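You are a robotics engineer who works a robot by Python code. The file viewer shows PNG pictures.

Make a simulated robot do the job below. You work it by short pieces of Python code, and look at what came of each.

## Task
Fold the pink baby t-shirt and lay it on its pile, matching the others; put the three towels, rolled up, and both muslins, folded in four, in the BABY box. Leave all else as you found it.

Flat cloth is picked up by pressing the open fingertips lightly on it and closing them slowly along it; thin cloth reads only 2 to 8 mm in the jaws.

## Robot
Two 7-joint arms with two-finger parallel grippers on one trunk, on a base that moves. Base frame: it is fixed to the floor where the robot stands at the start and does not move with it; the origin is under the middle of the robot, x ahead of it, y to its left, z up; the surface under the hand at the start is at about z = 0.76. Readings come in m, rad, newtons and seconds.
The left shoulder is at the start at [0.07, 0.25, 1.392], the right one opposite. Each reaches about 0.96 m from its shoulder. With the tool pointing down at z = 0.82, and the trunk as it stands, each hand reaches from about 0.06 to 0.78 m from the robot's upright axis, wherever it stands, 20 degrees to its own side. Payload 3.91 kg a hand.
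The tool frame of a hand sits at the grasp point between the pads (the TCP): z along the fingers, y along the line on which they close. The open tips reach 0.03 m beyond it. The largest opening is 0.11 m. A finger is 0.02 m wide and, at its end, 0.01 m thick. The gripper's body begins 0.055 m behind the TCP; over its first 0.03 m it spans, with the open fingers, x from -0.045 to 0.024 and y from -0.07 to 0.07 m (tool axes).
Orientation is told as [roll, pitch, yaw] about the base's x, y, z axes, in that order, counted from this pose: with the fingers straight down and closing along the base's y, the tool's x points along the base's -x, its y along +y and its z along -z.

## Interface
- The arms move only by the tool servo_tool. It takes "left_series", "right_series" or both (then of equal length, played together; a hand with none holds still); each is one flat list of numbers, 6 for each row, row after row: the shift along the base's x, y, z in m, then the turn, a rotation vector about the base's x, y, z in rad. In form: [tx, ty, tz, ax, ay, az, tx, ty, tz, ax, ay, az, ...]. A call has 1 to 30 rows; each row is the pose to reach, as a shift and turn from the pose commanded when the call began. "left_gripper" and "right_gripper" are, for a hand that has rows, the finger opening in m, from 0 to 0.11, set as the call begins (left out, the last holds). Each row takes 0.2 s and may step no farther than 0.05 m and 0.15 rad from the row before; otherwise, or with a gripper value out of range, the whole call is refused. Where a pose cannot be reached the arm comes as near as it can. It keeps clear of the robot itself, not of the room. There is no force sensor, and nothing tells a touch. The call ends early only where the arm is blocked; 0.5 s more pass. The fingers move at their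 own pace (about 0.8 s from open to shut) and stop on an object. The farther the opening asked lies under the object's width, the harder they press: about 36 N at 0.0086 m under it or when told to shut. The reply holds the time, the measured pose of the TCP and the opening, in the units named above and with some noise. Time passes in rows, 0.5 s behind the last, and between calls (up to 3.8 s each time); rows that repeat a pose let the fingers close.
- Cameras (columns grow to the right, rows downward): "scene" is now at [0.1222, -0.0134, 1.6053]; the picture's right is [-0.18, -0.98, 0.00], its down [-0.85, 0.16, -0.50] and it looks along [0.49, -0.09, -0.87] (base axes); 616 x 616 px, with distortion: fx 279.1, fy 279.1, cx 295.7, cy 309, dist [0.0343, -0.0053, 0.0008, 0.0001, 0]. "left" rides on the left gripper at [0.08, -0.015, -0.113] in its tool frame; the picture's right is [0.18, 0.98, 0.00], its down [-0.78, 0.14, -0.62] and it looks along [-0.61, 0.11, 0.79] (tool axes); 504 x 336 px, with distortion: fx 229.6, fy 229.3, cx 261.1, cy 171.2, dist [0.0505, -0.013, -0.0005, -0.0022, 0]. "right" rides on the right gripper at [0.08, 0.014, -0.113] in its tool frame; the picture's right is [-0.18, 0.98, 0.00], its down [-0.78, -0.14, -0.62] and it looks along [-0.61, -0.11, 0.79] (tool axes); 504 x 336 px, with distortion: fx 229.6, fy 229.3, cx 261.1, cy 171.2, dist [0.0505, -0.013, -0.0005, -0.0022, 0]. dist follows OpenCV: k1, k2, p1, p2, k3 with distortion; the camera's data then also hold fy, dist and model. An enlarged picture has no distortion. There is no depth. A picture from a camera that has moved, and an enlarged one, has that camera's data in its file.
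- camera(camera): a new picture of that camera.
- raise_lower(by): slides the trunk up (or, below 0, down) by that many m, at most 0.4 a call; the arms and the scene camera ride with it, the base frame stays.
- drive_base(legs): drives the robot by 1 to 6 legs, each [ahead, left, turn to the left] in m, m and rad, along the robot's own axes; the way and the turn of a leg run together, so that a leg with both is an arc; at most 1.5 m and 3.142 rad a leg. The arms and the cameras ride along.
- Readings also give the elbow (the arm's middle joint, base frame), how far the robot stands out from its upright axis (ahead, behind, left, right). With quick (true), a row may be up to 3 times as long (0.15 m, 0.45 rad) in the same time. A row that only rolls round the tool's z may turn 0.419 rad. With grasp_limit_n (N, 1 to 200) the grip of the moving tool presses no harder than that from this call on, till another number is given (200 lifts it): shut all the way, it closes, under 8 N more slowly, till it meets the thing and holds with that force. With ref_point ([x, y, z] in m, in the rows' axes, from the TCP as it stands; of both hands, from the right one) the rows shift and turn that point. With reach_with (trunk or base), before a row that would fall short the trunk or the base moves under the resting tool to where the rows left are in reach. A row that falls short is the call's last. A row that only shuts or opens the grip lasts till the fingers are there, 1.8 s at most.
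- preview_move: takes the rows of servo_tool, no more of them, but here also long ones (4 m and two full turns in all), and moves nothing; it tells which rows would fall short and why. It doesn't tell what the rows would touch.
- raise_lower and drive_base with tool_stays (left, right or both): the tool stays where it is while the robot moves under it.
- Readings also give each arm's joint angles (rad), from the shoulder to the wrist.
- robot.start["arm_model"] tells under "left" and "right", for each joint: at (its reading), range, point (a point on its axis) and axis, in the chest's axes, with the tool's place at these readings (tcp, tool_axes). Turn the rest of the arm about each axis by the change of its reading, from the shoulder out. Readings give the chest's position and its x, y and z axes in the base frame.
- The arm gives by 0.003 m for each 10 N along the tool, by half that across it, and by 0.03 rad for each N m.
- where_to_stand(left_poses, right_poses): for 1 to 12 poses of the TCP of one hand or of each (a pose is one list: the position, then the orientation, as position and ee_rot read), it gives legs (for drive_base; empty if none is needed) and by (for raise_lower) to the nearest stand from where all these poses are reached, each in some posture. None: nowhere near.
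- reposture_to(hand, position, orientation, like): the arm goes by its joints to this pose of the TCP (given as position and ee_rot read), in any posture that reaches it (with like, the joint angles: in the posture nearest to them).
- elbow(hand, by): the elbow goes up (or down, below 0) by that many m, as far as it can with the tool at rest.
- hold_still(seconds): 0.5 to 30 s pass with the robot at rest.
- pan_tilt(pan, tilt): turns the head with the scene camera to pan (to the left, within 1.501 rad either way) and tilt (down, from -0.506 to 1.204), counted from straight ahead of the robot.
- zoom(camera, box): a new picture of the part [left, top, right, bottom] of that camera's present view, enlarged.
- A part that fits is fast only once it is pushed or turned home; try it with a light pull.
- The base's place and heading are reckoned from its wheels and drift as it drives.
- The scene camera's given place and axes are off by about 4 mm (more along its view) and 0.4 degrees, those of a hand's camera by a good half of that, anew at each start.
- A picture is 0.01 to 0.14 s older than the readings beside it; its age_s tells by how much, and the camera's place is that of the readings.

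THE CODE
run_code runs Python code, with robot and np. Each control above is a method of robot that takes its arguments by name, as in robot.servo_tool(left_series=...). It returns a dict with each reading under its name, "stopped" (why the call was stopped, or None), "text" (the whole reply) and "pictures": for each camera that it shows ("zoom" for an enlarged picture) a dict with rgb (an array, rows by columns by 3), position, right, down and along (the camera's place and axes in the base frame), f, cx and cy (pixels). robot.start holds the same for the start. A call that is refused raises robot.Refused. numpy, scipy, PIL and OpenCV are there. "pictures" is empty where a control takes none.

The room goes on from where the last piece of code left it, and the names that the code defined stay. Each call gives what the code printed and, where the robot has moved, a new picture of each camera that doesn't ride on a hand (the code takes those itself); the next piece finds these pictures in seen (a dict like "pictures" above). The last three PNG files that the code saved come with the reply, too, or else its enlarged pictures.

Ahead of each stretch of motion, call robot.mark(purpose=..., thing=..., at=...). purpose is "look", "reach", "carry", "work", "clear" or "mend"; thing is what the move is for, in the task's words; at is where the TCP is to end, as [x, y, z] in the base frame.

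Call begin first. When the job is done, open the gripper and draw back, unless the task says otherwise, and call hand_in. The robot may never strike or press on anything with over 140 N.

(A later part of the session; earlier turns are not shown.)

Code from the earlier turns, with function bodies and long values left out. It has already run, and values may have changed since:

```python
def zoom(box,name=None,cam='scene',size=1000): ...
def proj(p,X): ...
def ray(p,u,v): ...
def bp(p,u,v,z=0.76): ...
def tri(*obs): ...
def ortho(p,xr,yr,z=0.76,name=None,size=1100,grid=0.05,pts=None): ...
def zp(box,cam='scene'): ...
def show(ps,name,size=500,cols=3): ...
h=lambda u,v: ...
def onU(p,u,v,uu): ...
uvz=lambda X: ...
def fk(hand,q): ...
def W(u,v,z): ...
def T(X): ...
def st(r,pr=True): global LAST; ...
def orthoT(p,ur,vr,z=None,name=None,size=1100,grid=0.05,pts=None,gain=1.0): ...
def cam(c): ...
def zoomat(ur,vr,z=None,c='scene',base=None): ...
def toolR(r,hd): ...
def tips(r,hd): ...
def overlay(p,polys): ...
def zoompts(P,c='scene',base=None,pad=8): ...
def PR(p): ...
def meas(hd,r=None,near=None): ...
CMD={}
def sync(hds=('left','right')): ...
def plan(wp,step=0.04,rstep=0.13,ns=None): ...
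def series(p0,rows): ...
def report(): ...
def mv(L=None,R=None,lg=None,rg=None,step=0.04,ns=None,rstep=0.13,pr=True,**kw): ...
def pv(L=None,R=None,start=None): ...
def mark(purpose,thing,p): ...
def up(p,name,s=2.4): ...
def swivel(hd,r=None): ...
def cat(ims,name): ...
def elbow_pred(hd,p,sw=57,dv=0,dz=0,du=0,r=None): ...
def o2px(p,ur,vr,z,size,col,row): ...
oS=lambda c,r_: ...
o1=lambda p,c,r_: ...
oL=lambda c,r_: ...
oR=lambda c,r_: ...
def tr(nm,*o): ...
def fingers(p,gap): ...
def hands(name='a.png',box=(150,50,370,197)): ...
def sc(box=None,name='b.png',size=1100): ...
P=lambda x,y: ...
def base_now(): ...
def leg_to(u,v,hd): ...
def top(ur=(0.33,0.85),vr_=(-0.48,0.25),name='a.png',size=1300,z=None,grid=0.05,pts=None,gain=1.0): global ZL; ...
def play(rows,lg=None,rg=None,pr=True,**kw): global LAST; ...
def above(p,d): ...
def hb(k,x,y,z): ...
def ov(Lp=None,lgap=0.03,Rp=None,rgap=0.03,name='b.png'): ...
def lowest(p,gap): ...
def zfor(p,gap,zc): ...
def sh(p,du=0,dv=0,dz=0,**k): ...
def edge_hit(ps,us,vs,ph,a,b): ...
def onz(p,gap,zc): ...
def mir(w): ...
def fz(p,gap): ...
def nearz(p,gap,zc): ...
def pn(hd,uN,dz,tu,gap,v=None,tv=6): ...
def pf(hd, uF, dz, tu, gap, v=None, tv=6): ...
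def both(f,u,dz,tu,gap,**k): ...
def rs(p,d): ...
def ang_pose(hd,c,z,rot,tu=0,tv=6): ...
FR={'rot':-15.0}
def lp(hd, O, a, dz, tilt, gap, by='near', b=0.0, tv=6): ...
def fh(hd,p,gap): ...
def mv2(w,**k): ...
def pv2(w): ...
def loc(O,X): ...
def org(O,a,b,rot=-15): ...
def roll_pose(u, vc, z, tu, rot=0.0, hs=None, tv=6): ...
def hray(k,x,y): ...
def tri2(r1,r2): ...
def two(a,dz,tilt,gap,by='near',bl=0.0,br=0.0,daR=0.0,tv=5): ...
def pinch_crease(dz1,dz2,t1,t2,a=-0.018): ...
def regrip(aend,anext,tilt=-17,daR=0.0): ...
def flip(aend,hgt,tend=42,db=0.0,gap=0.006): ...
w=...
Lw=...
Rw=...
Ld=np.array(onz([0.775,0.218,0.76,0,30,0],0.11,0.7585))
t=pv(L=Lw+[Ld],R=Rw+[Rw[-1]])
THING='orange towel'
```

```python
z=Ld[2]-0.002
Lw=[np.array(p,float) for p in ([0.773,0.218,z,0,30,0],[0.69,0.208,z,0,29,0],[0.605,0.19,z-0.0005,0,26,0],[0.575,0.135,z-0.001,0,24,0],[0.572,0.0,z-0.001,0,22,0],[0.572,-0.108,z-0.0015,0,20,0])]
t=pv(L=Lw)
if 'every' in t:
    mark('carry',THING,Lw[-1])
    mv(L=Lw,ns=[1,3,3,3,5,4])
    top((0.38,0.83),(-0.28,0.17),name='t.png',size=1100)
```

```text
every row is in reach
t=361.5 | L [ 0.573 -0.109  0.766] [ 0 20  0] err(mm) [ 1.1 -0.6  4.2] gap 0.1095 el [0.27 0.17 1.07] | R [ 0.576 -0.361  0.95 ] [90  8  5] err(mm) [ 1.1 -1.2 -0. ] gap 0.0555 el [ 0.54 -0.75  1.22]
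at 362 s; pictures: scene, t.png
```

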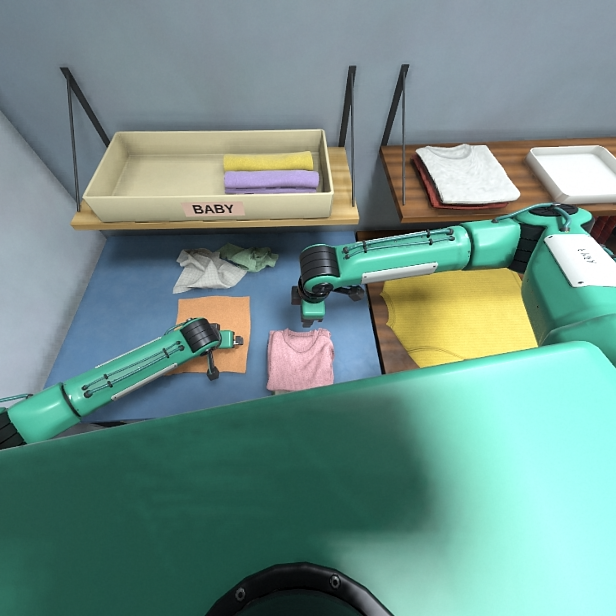

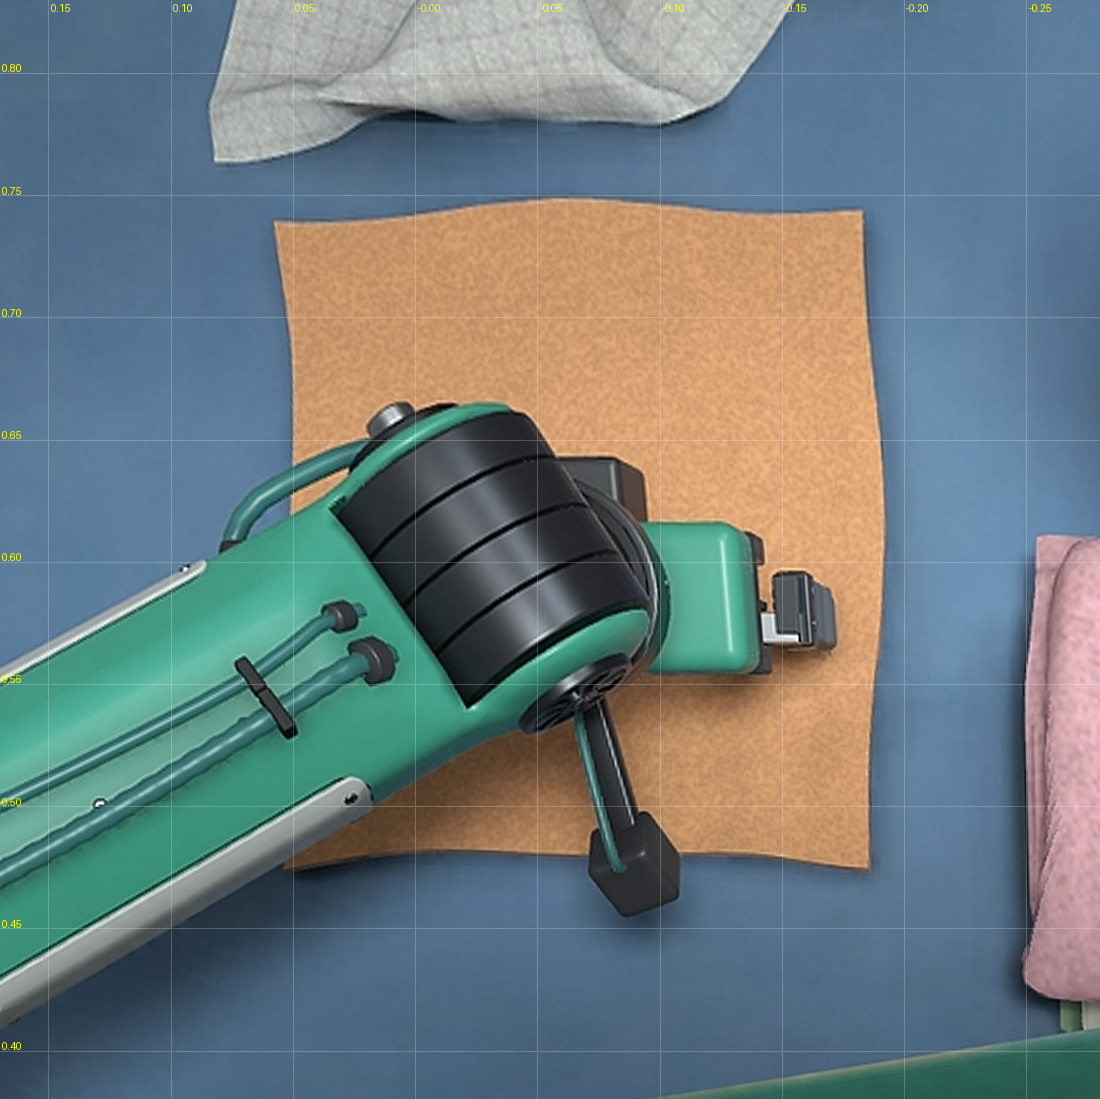

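```python
HS=0.094
hv=roll_pose(0.515,-0.066,0.797,3,0,tv=3)
Lw=[np.array([0.565,-0.10,0.80,-8,18,0.]),np.array([0.54,-0.03,0.815,-50,10,-1.]),hv[0]]
Rw=[np.array([0.565,-0.345,0.94,90,7,5.]),np.array([0.54,-0.235,0.895,90,5,4.]),hv[1]]
t=pv(L=Lw,R=Rw)
if 'every' in t:
    mark('reach',THING,[0.518,0.028,0.76,-90,0,-3])
    mv(L=Lw[:1],R=Rw[:1],ns=[2],pr=False)
    mv(L=Lw[1:],R=Rw[1:],lg=0.056,rg=0.056,step=0.045,rstep=0.145)
    hp=hands('h.png',box=(110,10,410,210))
```

```text
every row is in reach
t=365.9 | L [0.515 0.028 0.798] [-90   3  -3] err(mm) [ 0.  -0.4  0.6] gap 0.0562 el [0.27 0.27 1.19] | R [ 0.524 -0.157  0.803] [90  3  3] err(mm) [0.4 0.5 0.2] gap 0.0555 el [ 0.53 -0.53  1.12]
at 366 s; pictures: scene, h.png
```

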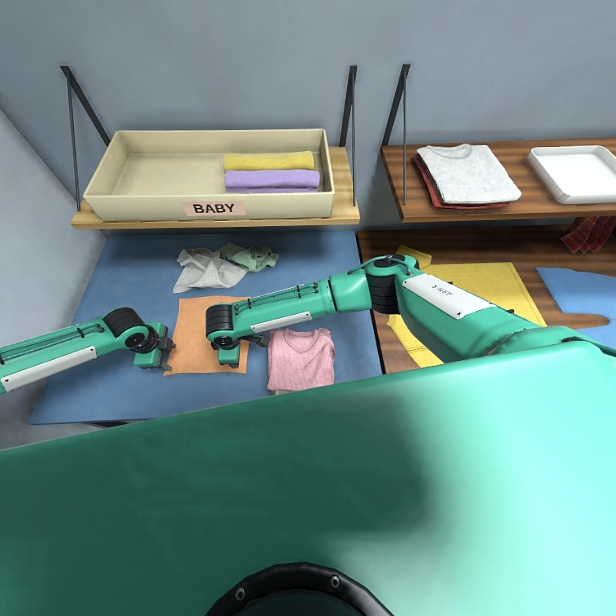

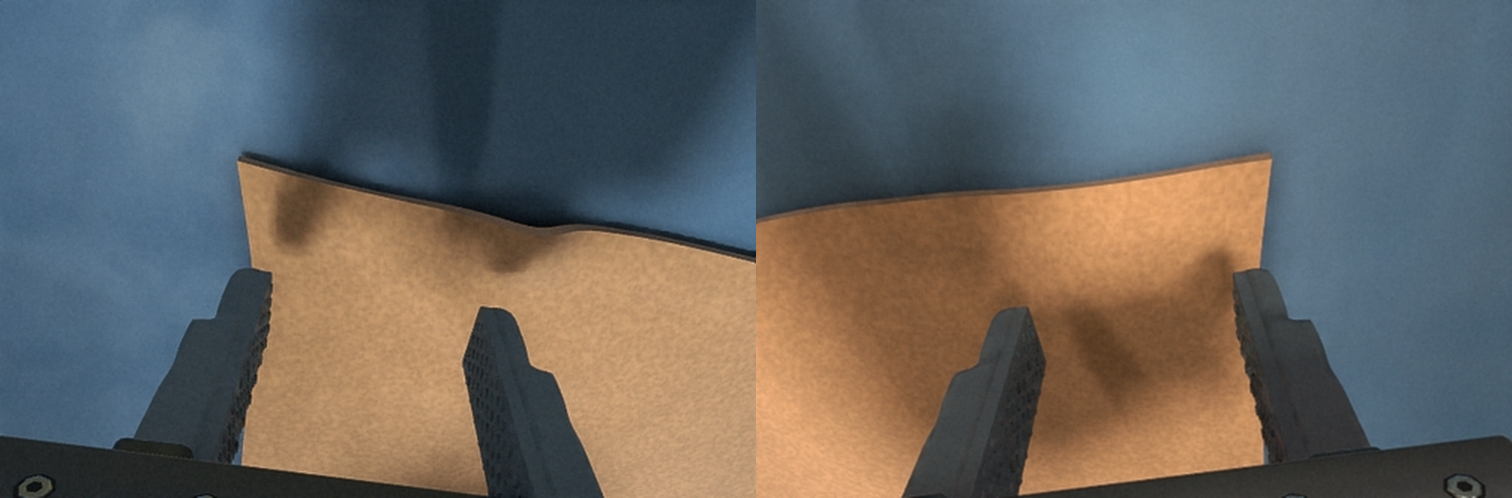

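```python
eL=hb(0,251,260,0.759)[0]; eR=hb(1,1262,260,0.763)[0]; cL=hb(0,238,160,0.759)[1]; cR=hb(1,1272,158,0.763)[1]; print(eL,eR,cL,cR)
Lp=np.array(onz([eL+0.041,cL-0.027,0.76,-90,0,-3],0.056,0.7585)); Rp=np.array(onz([eR+0.041,cR+0.027,0.76,90,0,3],0.056,0.7635))
print(Lp,Rp)
mv(L=[sh(Lp,dz=0.014,tu=1),Lp],R=[sh(Rp,dz=0.014,tu=1),Rp],ns=[1,2])
L1=sh(Lp,du=-0.012); R1=sh(Rp,du=-0.012)
mark('work',THING,L1)
mv(L=[L1],R=[R1],lg=0,rg=0,ns=[6],grasp_limit_n=20)
hp=hands('h.png')
top((0.42,0.77),(-0.25,0.10),name='t.png',size=900)
```

```text
0.47641818334833286 0.48543718509994827 0.05168307133086351 -0.18035977146631013
[ 5.17418183e-01  2.46830713e-02  7.61020619e-01 -9.00000000e+01
  0.00000000e+00 -3.00000000e+00] [ 0.52643719 -0.15335977  0.76602062 90.          0.          3.        ]
t=366.8 | L [0.518 0.024 0.764] [-90   0  -3] err(mm) [ 0.4 -0.9  3. ] gap 0.0562 el [0.28 0.25 1.18] | R [ 0.526 -0.153  0.768] [90  0  3] err(mm) [-0.1  0.4  2.1] gap 0.0555 el [ 0.52 -0.52  1.11] 
t=368.5 | L [0.507 0.024 0.764] [-90   0  -3] err(mm) [ 1.1 -0.6  2.6] gap 0.0181 el [0.28 0.25 1.18] | R [ 0.515 -0.153  0.768] [90  0  3] err(mm) [0.1 0.6 1.7] gap 0.0207 el [ 0.52 -0.52  1.1 ]
at 369 s; pictures: scene, h.png, t.png
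```

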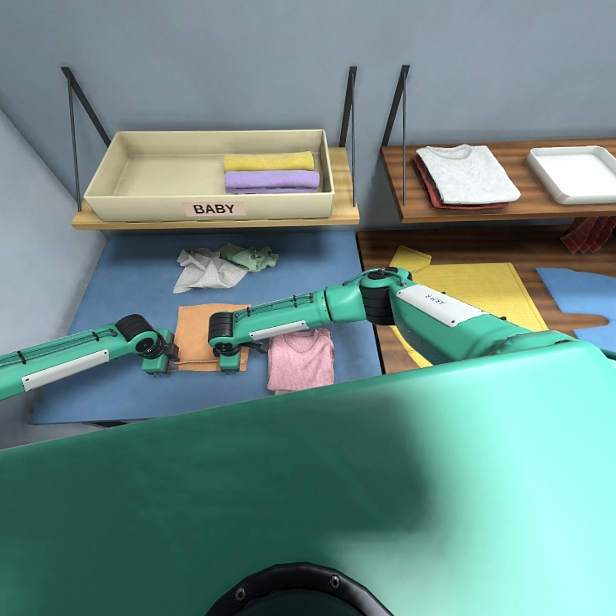

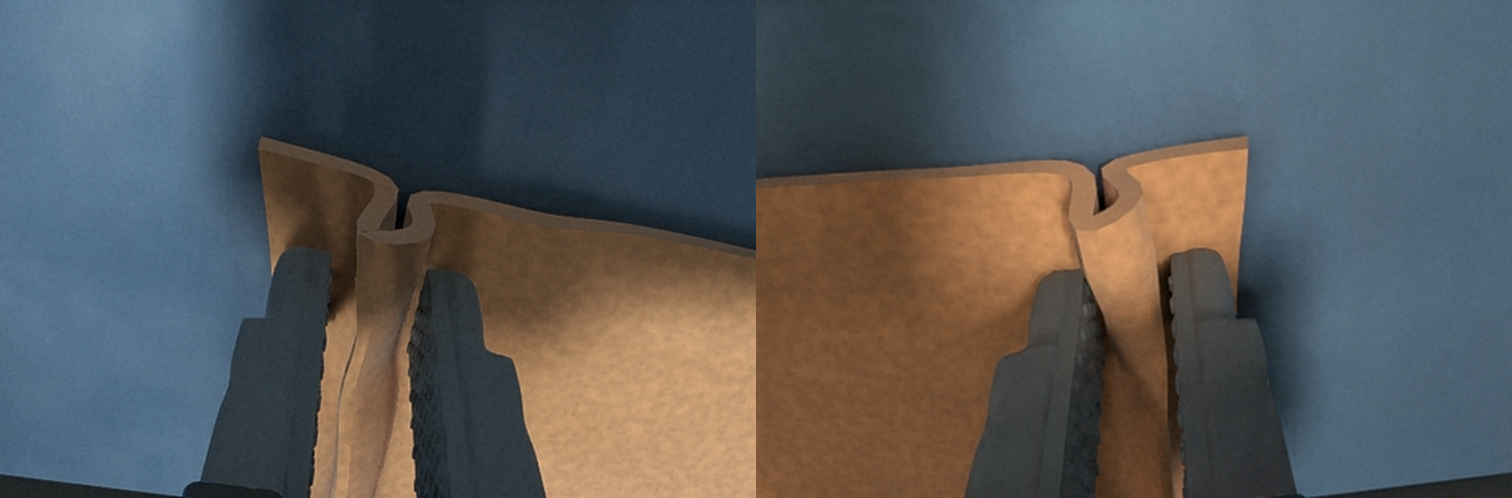

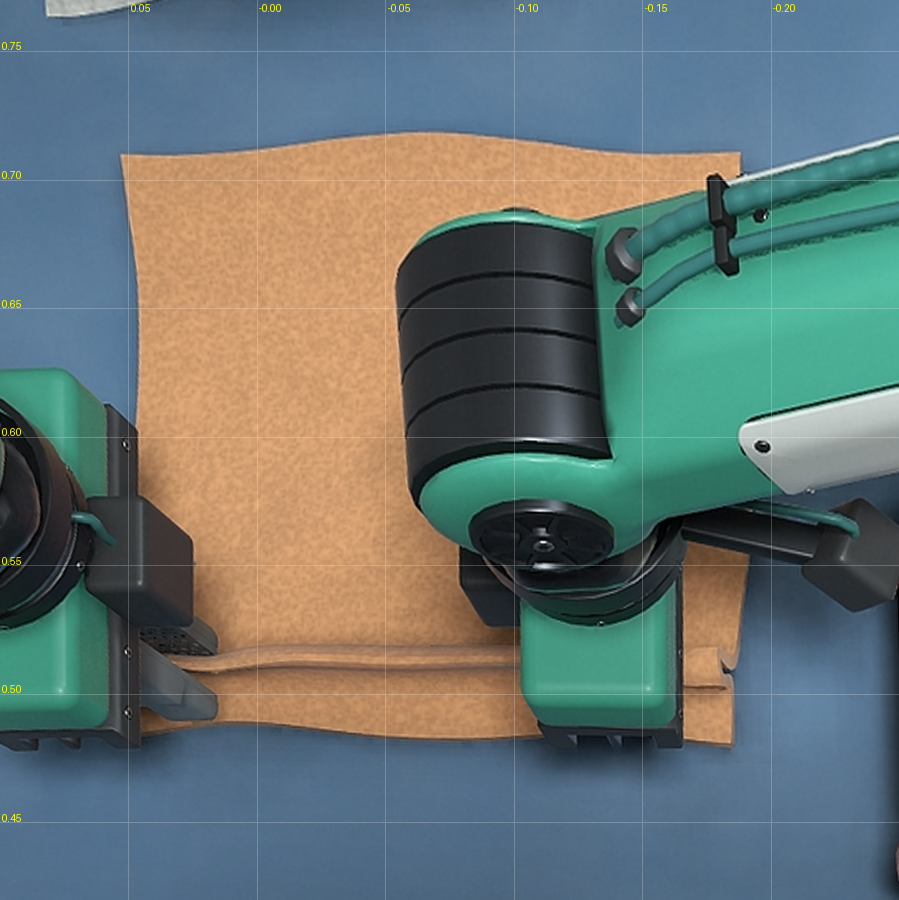

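```python
HS=0.091
vc=(Lp[1]+Rp[1]-0.003)/2; print(vc,roll_pose(0.506,vc,0.764,0,0,tv=3))
w=[roll_pose(0.506,vc,0.765,0,0,tv=3,hs=0.0905),roll_pose(0.505,vc,0.79,2,0,tv=3),roll_pose(0.495,-0.072,0.89,6,0,tv=3),roll_pose(0.48,-0.075,0.975,9,0,tv=3)]
t=pv2(w)
if 'every' in t:
    mv2(w,ns=[2,2,3,3])
    hp=hands('h.png',box=(90,0,430,227))
```

```text
-0.06583835006772332 (array([ 5.06000000e-01,  2.51616499e-02,  7.64000000e-01, -9.00000000e+01,
        0.00000000e+00, -3.00000000e+00]), array([ 0.515     , -0.15383835,  0.7695    , 90.        ,  0.        ,
        3.        ]))
every row is in reach
t=371.2 | L [0.48  0.015 0.976] [-90   9  -3] err(mm) [ 0.1 -0.8  0.7] gap 0.0052 el [0.22 0.31 1.27] | R [ 0.489 -0.162  0.981] [90  9  3] err(mm) [-0.1  0.7  0.3] gap 0.0052 el [ 0.57 -0.53  1.19]
at 372 s; pictures: scene, h.png
```

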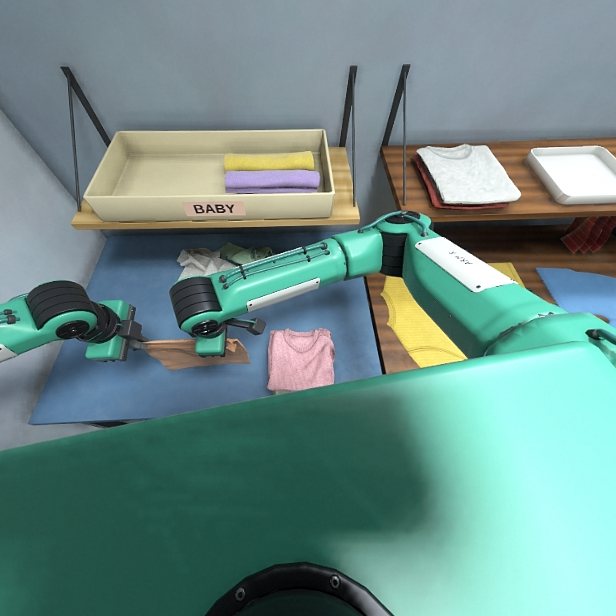

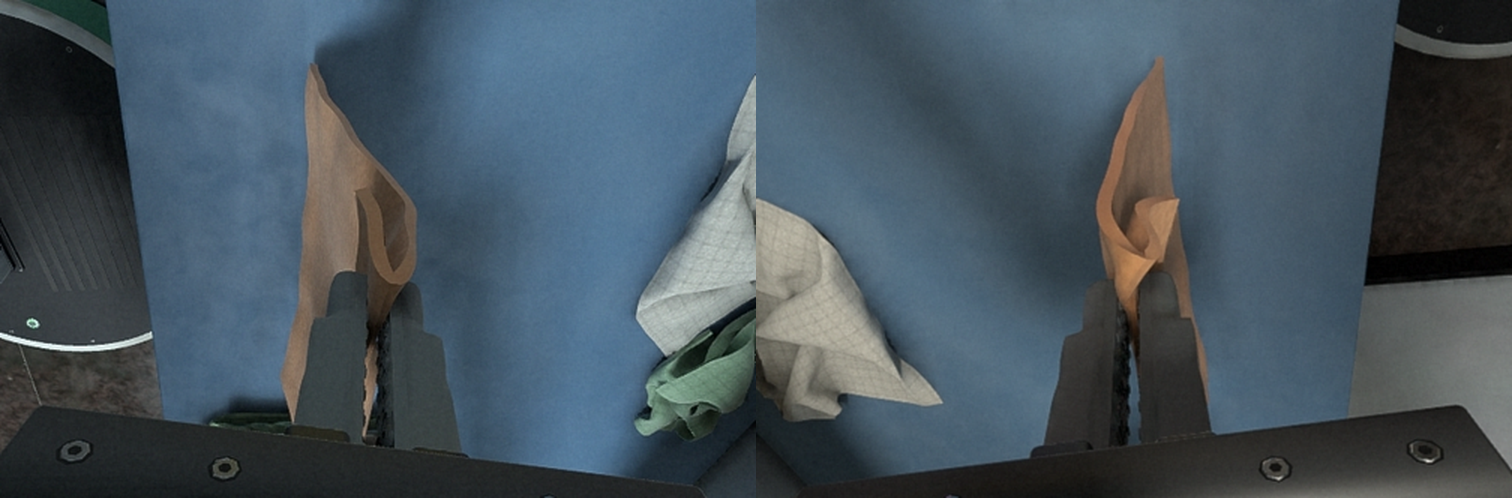

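```python
w=[roll_pose(0.491,-0.075,0.945,8,0,tv=3),roll_pose(0.564,-0.075,0.875,6,0,tv=3),roll_pose(0.639,-0.075,0.81,4,0,tv=3),roll_pose(0.662,-0.075,0.79,3,0,tv=3)]
w2=[roll_pose(0.653,-0.075,0.795,7,0,tv=3),roll_pose(0.639,-0.075,0.793,15,0,tv=3),roll_pose(0.626,-0.075,0.786,24,0,tv=3),roll_pose(0.617,-0.075,0.779,32,0,tv=3)]
t=pv2(w+w2)
if 'every' in t:
    mv2(w,ns=[2,3,3,2])
    hp0=hands('h0.png')
    mv2(w2,ns=[1,2,2,2])
    hp=hands('h.png')
    top((0.42,0.77),(-0.25,0.10),name='t.png',size=900)
```

```text
every row is in reach
t=378.0 | L [0.662 0.015 0.79 ] [-90   3  -3] err(mm) [ 0.3 -1.3 -0.2] gap 0.0052 el [0.36 0.2  1.17] | R [ 0.671 -0.163  0.795] [90  3  3] err(mm) [ 0.1  0.  -0.1] gap 0.0052 el [ 0.54 -0.51  1.15] 
t=379.9 | L [0.617 0.016 0.78 ] [-90  32  -3] err(mm) [ 0.3 -0.5  0.9] gap 0.0052 el [0.26 0.24 1.15] | R [ 0.626 -0.162  0.785] [90 32  3] err(mm) [0.1 0.7 0.6] gap 0.0048 el [ 0.53 -0.51  1.12]
at 380 s; pictures: scene, h0.png, h.png, t.png
```

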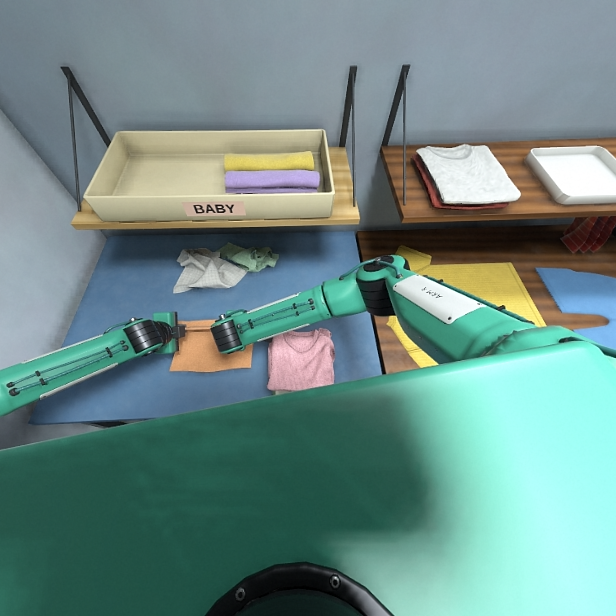

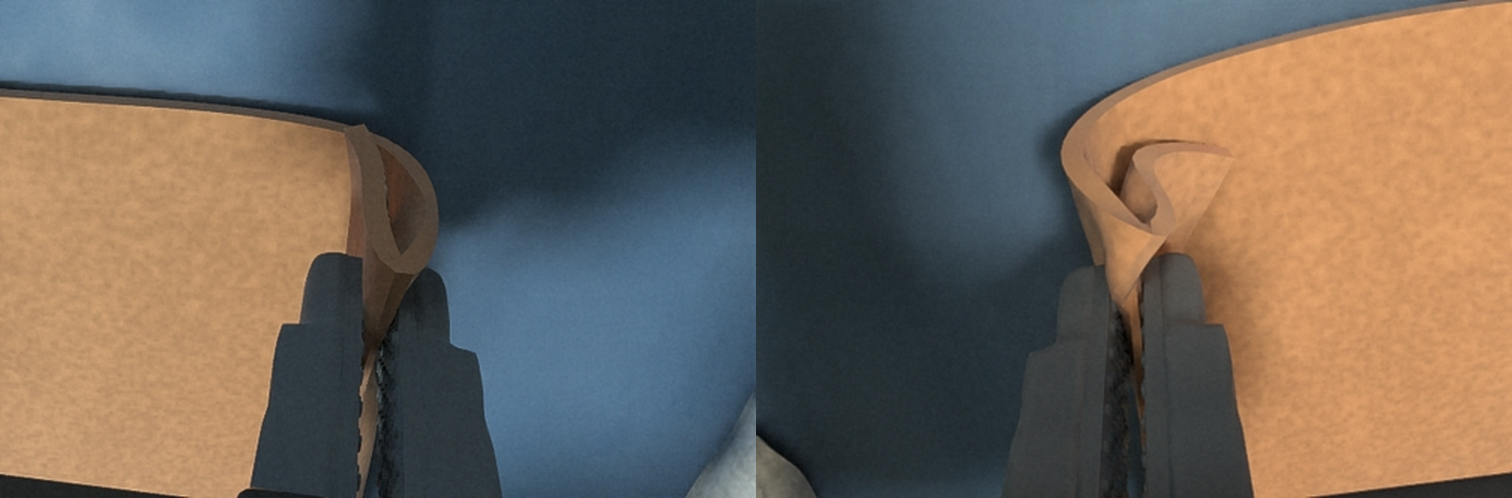

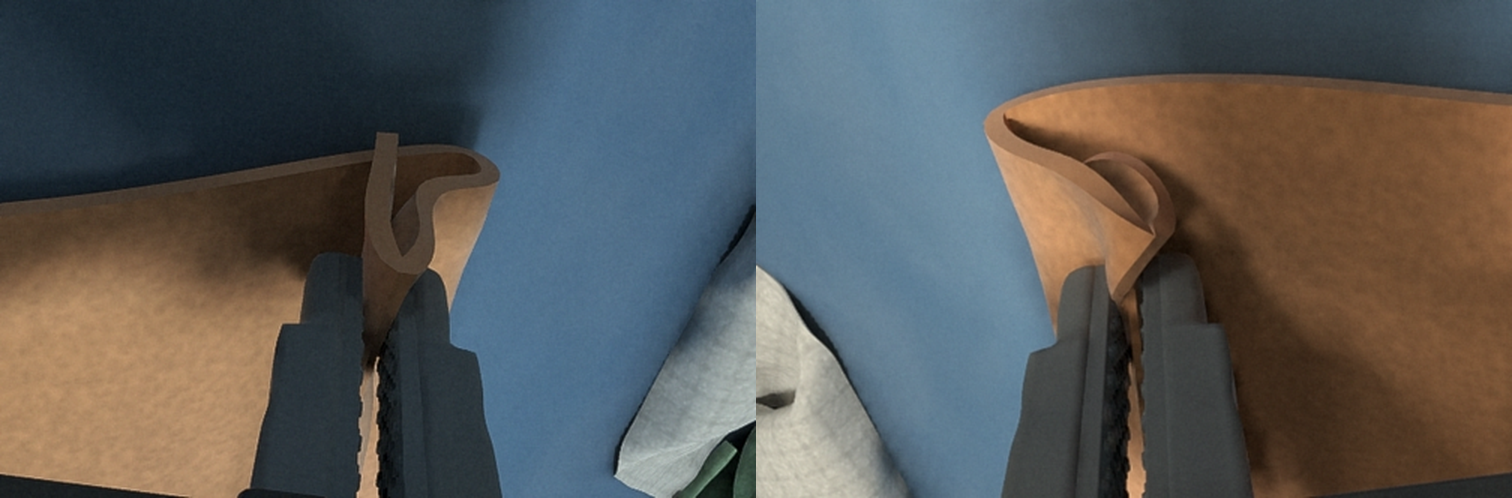

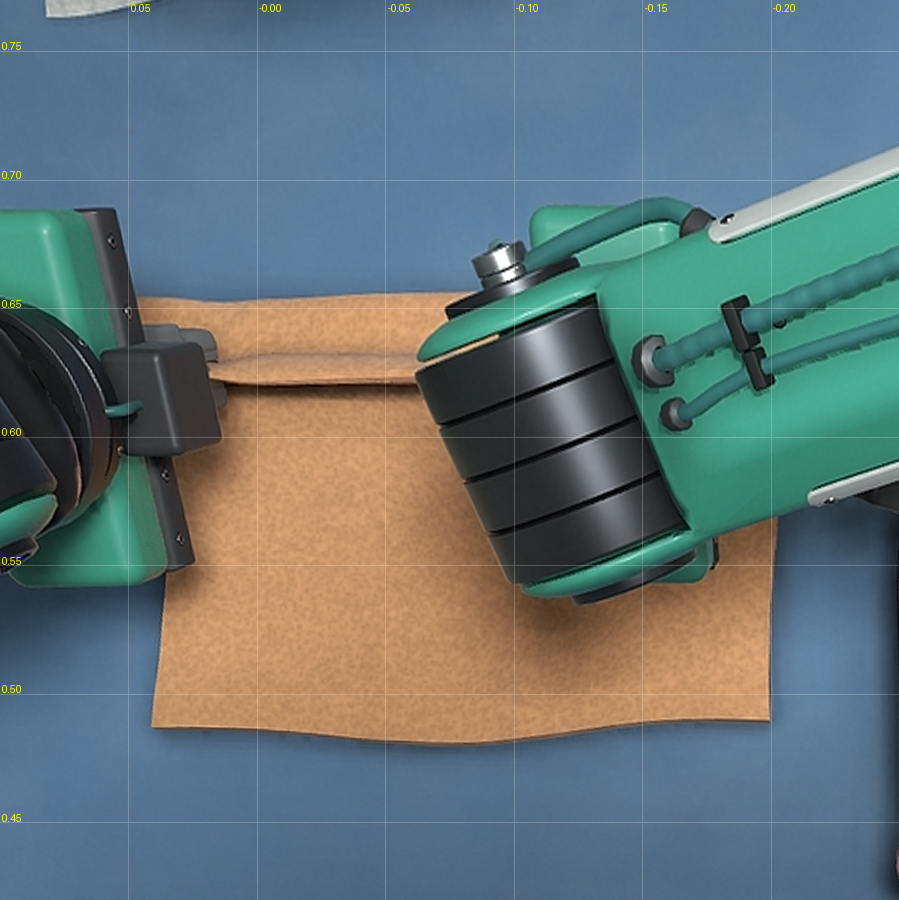

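```python
FR['rot']=0.0
OL=(0.651,0.014); OR=(0.662,-0.165)
w=[two(-0.056,0.003,30,0.034),two(-0.064,0.008,24,0.034),two(-0.058,0.030,10,0.034),two(-0.024,0.032,-13,0.034)]
t=pv2(w+[two(-0.019,0.008,-17,0.034)])
mark('reach',THING,w[-1][0])
mv2(w,lg=0.034,rg=0.034,ns=[1,1,2,3])
hp=hands('h.png')
top((0.42,0.77),(-0.25,0.10),name='t.png',size=900)
```

```text
every row is in reach
t=381.9 | L [0.643 0.014 0.794] [-90 -13  -5] err(mm) [-0.1 -0.2  0.9] gap 0.0340 el [0.39 0.17 1.18] | R [ 0.654 -0.165  0.799] [ 90 -13   5] err(mm) [-0.2  0.4  0.1] gap 0.0340 el [ 0.54 -0.49  1.14]
at 382 s; pictures: scene, h.png, t.png
```

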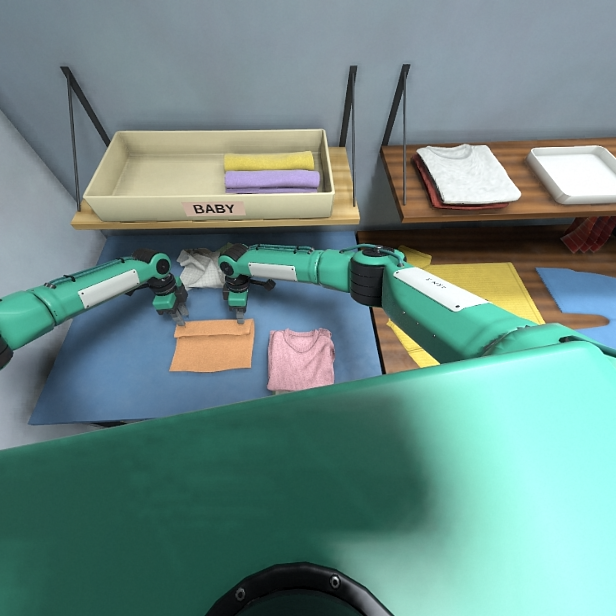

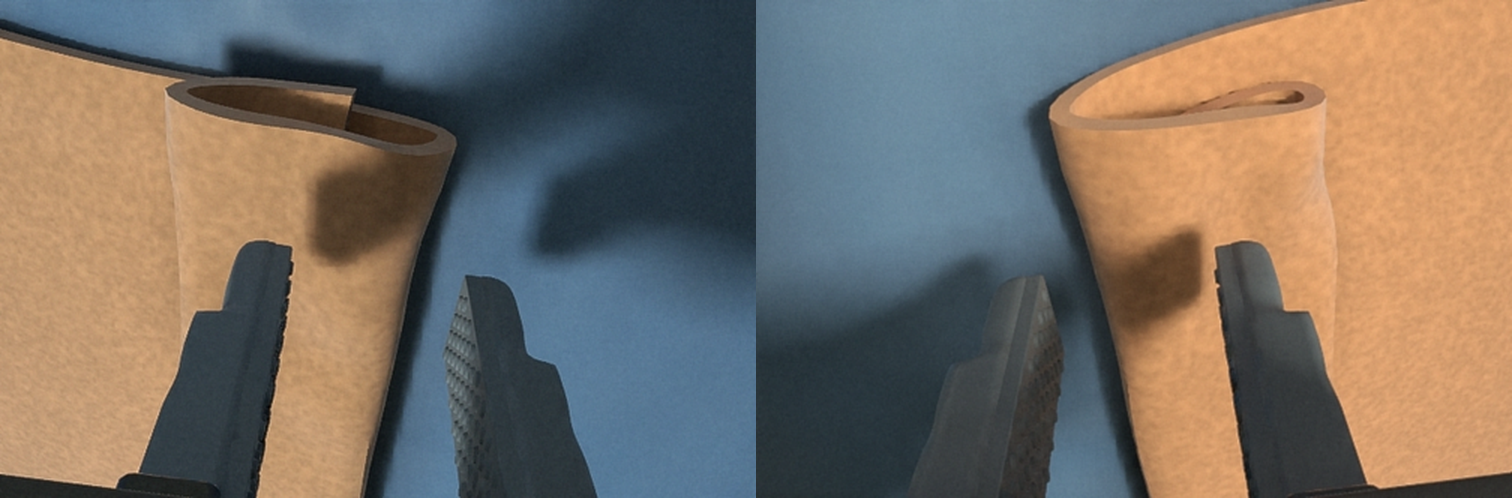

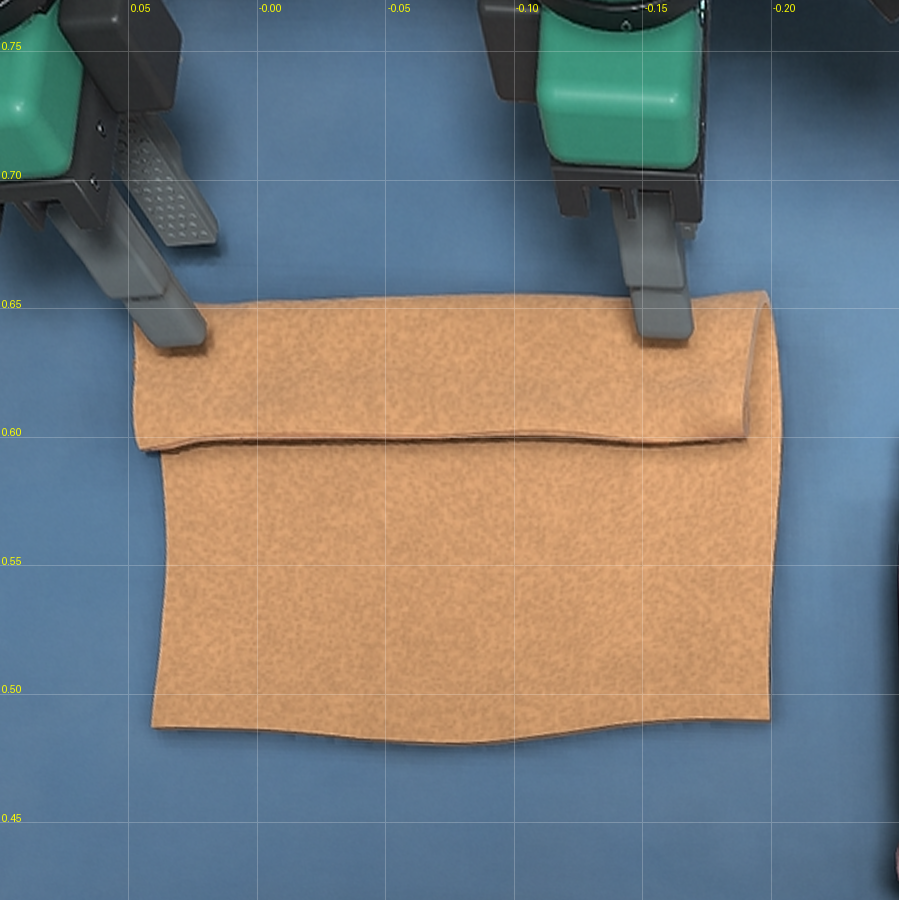

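```python
cl=hb(0,416,250,0.764); cr=hb(1,1094,250,0.768); el_=hb(0,456,143,0.764); er_=hb(1,1050,110,0.768); print(cl,el_,cr,er_)
OL=(cl[0]+0.001,el_[1]-0.026); OR=(cr[0]+0.001,er_[1]+0.032); print(OL,OR)
pinch_crease(0.0075,0.005,-16,-18)
hp=hands('h.png')
```

```text
[0.64620927 0.01163246 0.764     ] [0.64925054 0.03906062 0.764     ] [ 0.65837745 -0.16126613  0.768     ] [ 0.66058645 -0.19579439  0.768     ]
(np.float64(0.6472092698837781), np.float64(0.013060620724209129)) (np.float64(0.6593774491943886), np.float64(-0.16379438934503313))
every row is in reach
t=385.1 | L [0.635 0.012 0.768] [-90 -18  -5] err(mm) [ 0.9 -1.1  0.8] gap 0.0115 el [0.4  0.15 1.16] | R [ 0.647 -0.164  0.773] [ 90 -18   5] err(mm) [0.3 0.2 0.1] gap 0.0041 el [ 0.52 -0.47  1.13]
at 385 s; pictures: scene, h.png
```

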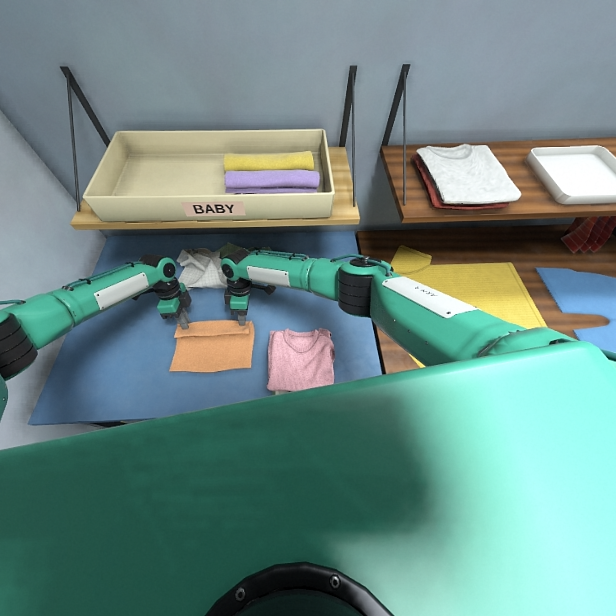

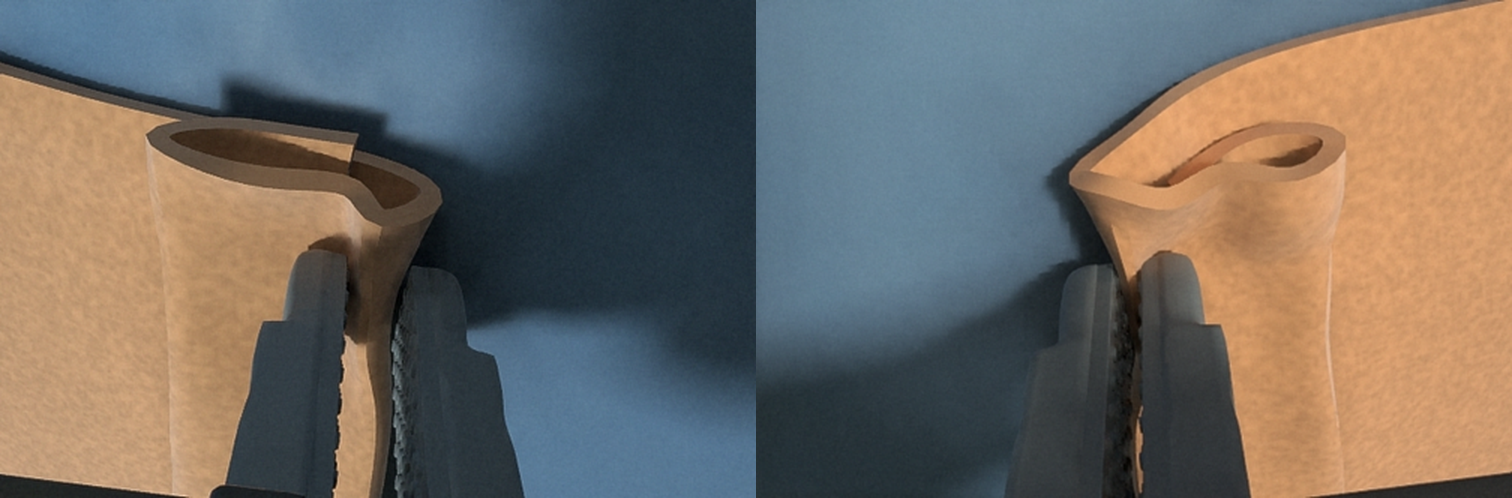

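```python
r=robot.camera(camera='left'); print(r.get('left_finger_gap'),r.get('right_finger_gap'))
def flip(aend,hgt,tend=42,db=0.0,gap=0.006,hold=0):
    a0=-0.019; f=lambda x:a0+(aend-a0)*x
    def q(x,dz,tl,te=0.002): return two(f(x),dz,tl,gap,bl=te+db*x,br=-te+db*x)
    w=[q(0.11,hgt*0.65,-9,0.001),q(0.35,hgt,7),q(0.60,hgt*0.95,21),q(0.83,hgt*0.70,33),q(1.0,0.011,tend)]; ns=[2,2,2,2,2]
    if hold: w=[(sh(CMD['left'],dz=0.0015),sh(CMD['right'],dz=0.001))]+w; ns=[hold]+ns
    t=pv2(w)
    if 'every' not in t: return False
    mark('work',THING,w[-1][0])
    mv2(w,ns=ns,grasp_limit_n=15); return True
g=r.get('left_finger_gap')
flip(-0.116,0.030,tend=44,db=-0.006,hold=2 if (g is None or g>0.008) else 0)
hp=hands('h.png')
top((0.42,0.77),(-0.25,0.10),name='t.png',size=900)
```

```text
None None
every row is in reach
t=388.1 | L [0.533 0.007 0.786] [-90  44  -6] err(mm) [-0.2 -2.1  1.5] gap 0.0041 el [0.18 0.26 1.14] | R [ 0.545 -0.171  0.791] [90 44  5] err(mm) [-0.2  0.7  1.2] gap 0.0041 el [ 0.51 -0.5   1.1 ]
at 388 s; pictures: scene, h.png, t.png
```

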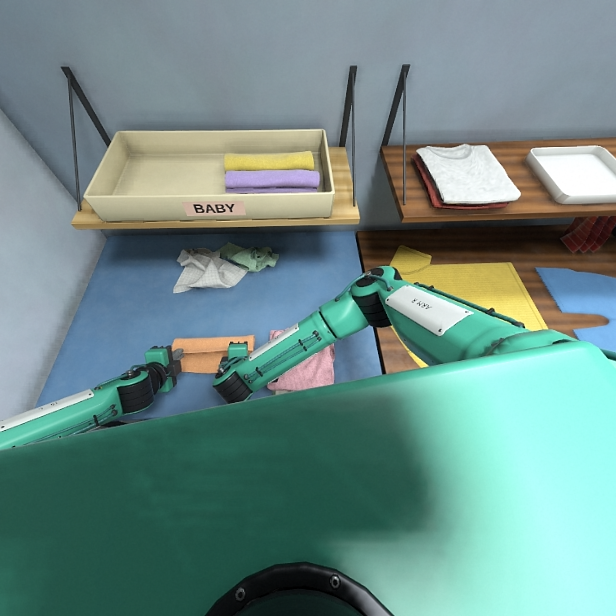

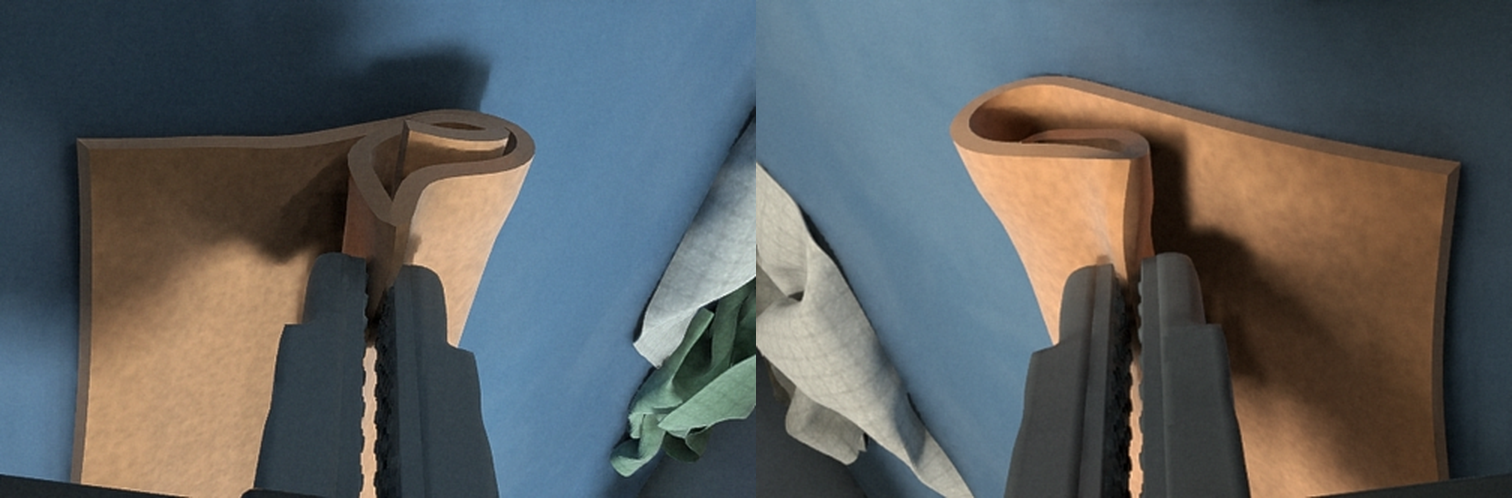

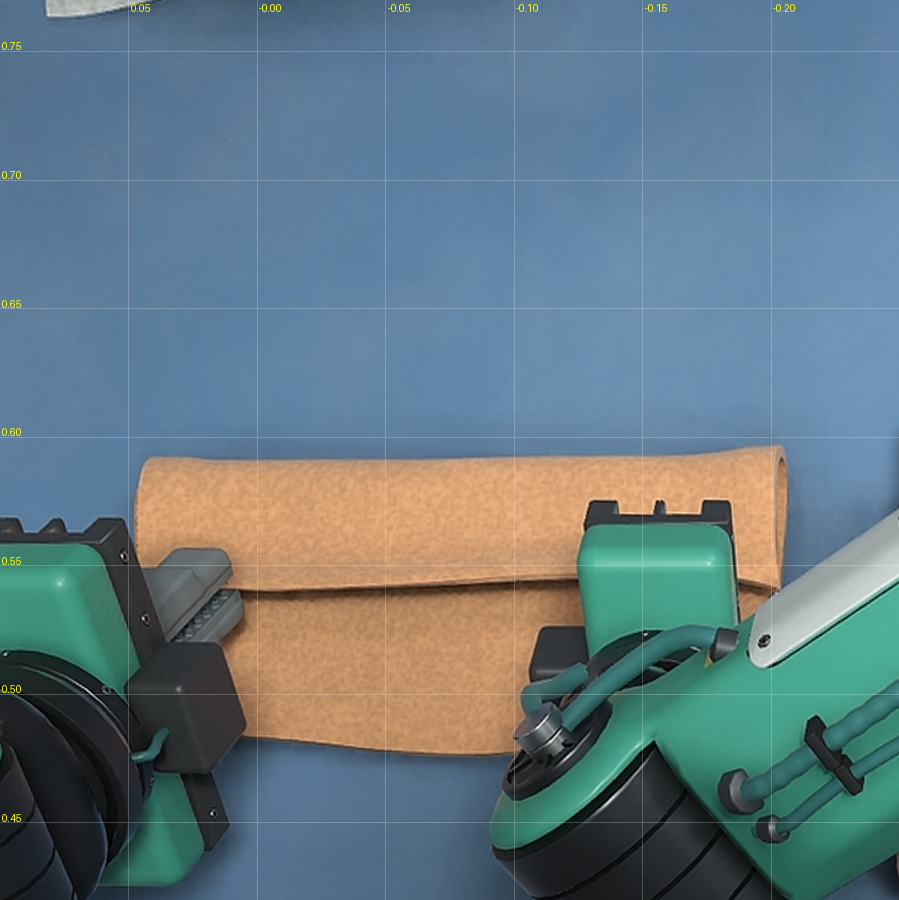

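```python
OL=(OL[0],OL[1]-0.004); OR=(OR[0],OR[1]-0.008)
regrip(-0.116,-0.082,daR=0.0)
hp=hands('h.png')
top((0.42,0.77),(-0.25,0.10),name='t.png',size=900)
```

```text
every row is in reach
t=391.0 | L [0.582 0.009 0.794] [-90 -17  -5] err(mm) [0.4 0.2 0.2] gap 0.0340 el [0.37 0.2  1.18] | R [ 0.594 -0.172  0.799] [ 90 -17   5] err(mm) [ 0.4 -0.3 -0.4] gap 0.0340 el [ 0.54 -0.52  1.13]
at 391 s; pictures: scene, h.png, t.png
```

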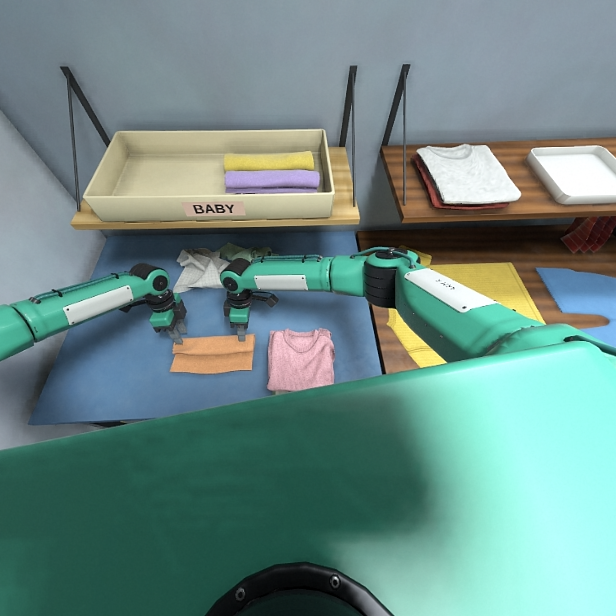

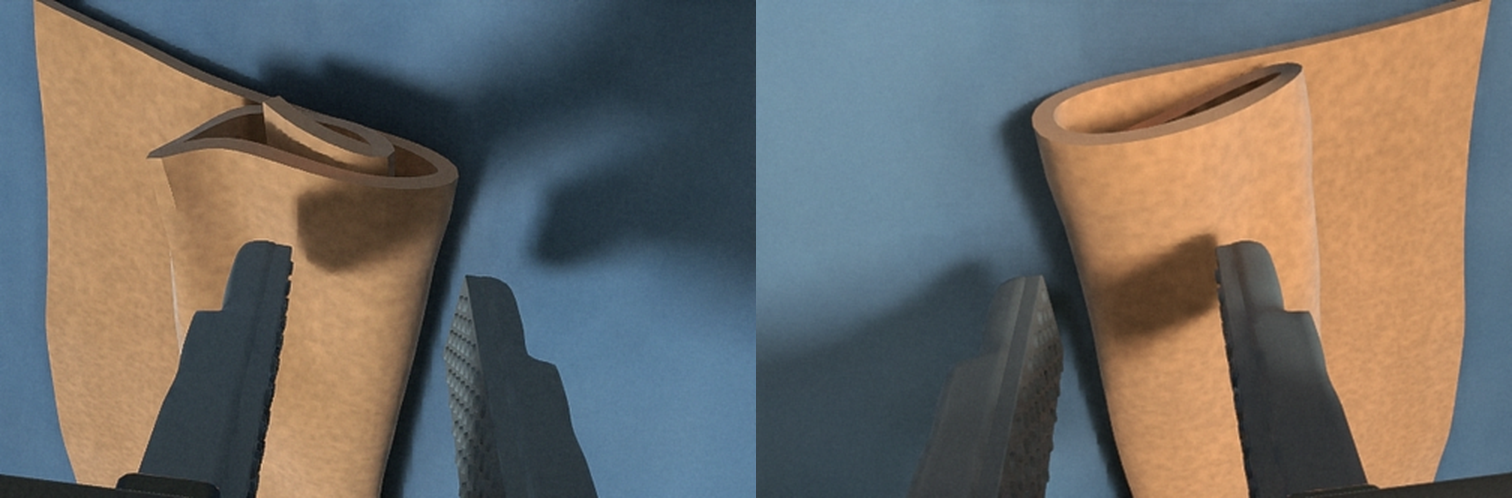

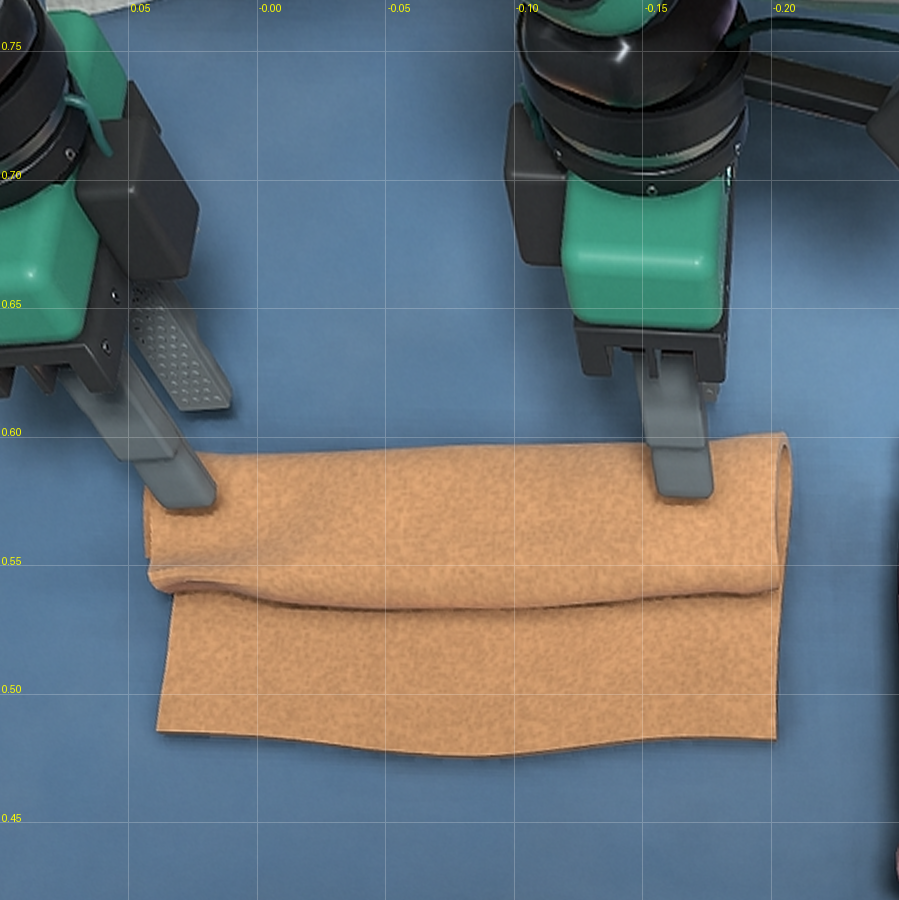

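```python
cl=hb(0,436,250,0.767); cr=hb(1,1074,250,0.771); el_=hb(0,458,175,0.767); er_=hb(1,1033,118,0.771); print(cl,el_,cr,er_)
OL=(cl[0]+0.001,el_[1]-0.027); OR=(cr[0]+0.001,er_[1]+0.031); print(OL,OR)
pinch_crease(0.0115,0.008,-21,-21,a=-0.018)
hp=hands('h.png')
```

```text
[0.58772397 0.01043544 0.767     ] [0.58840749 0.0292788  0.767     ] [ 0.60064534 -0.17201289  0.771     ] [ 0.60204488 -0.20385811  0.771     ]
(np.float64(0.5887239686365298), np.float64(0.002278796918716894)) (np.float64(0.6016453356943211), np.float64(-0.17285811124245276))
every row is in reach
t=394.7 | L [0.576 0.002 0.771] [-90 -21  -5] err(mm) [ 0.6 -0.1  1. ] gap 0.0041 el [0.38 0.18 1.17] | R [ 0.589 -0.173  0.776] [ 90 -21   5] err(mm) [ 0.5 -0.3  0.1] gap 0.0085 el [ 0.53 -0.51  1.12]
at 395 s; pictures: scene, h.png
```

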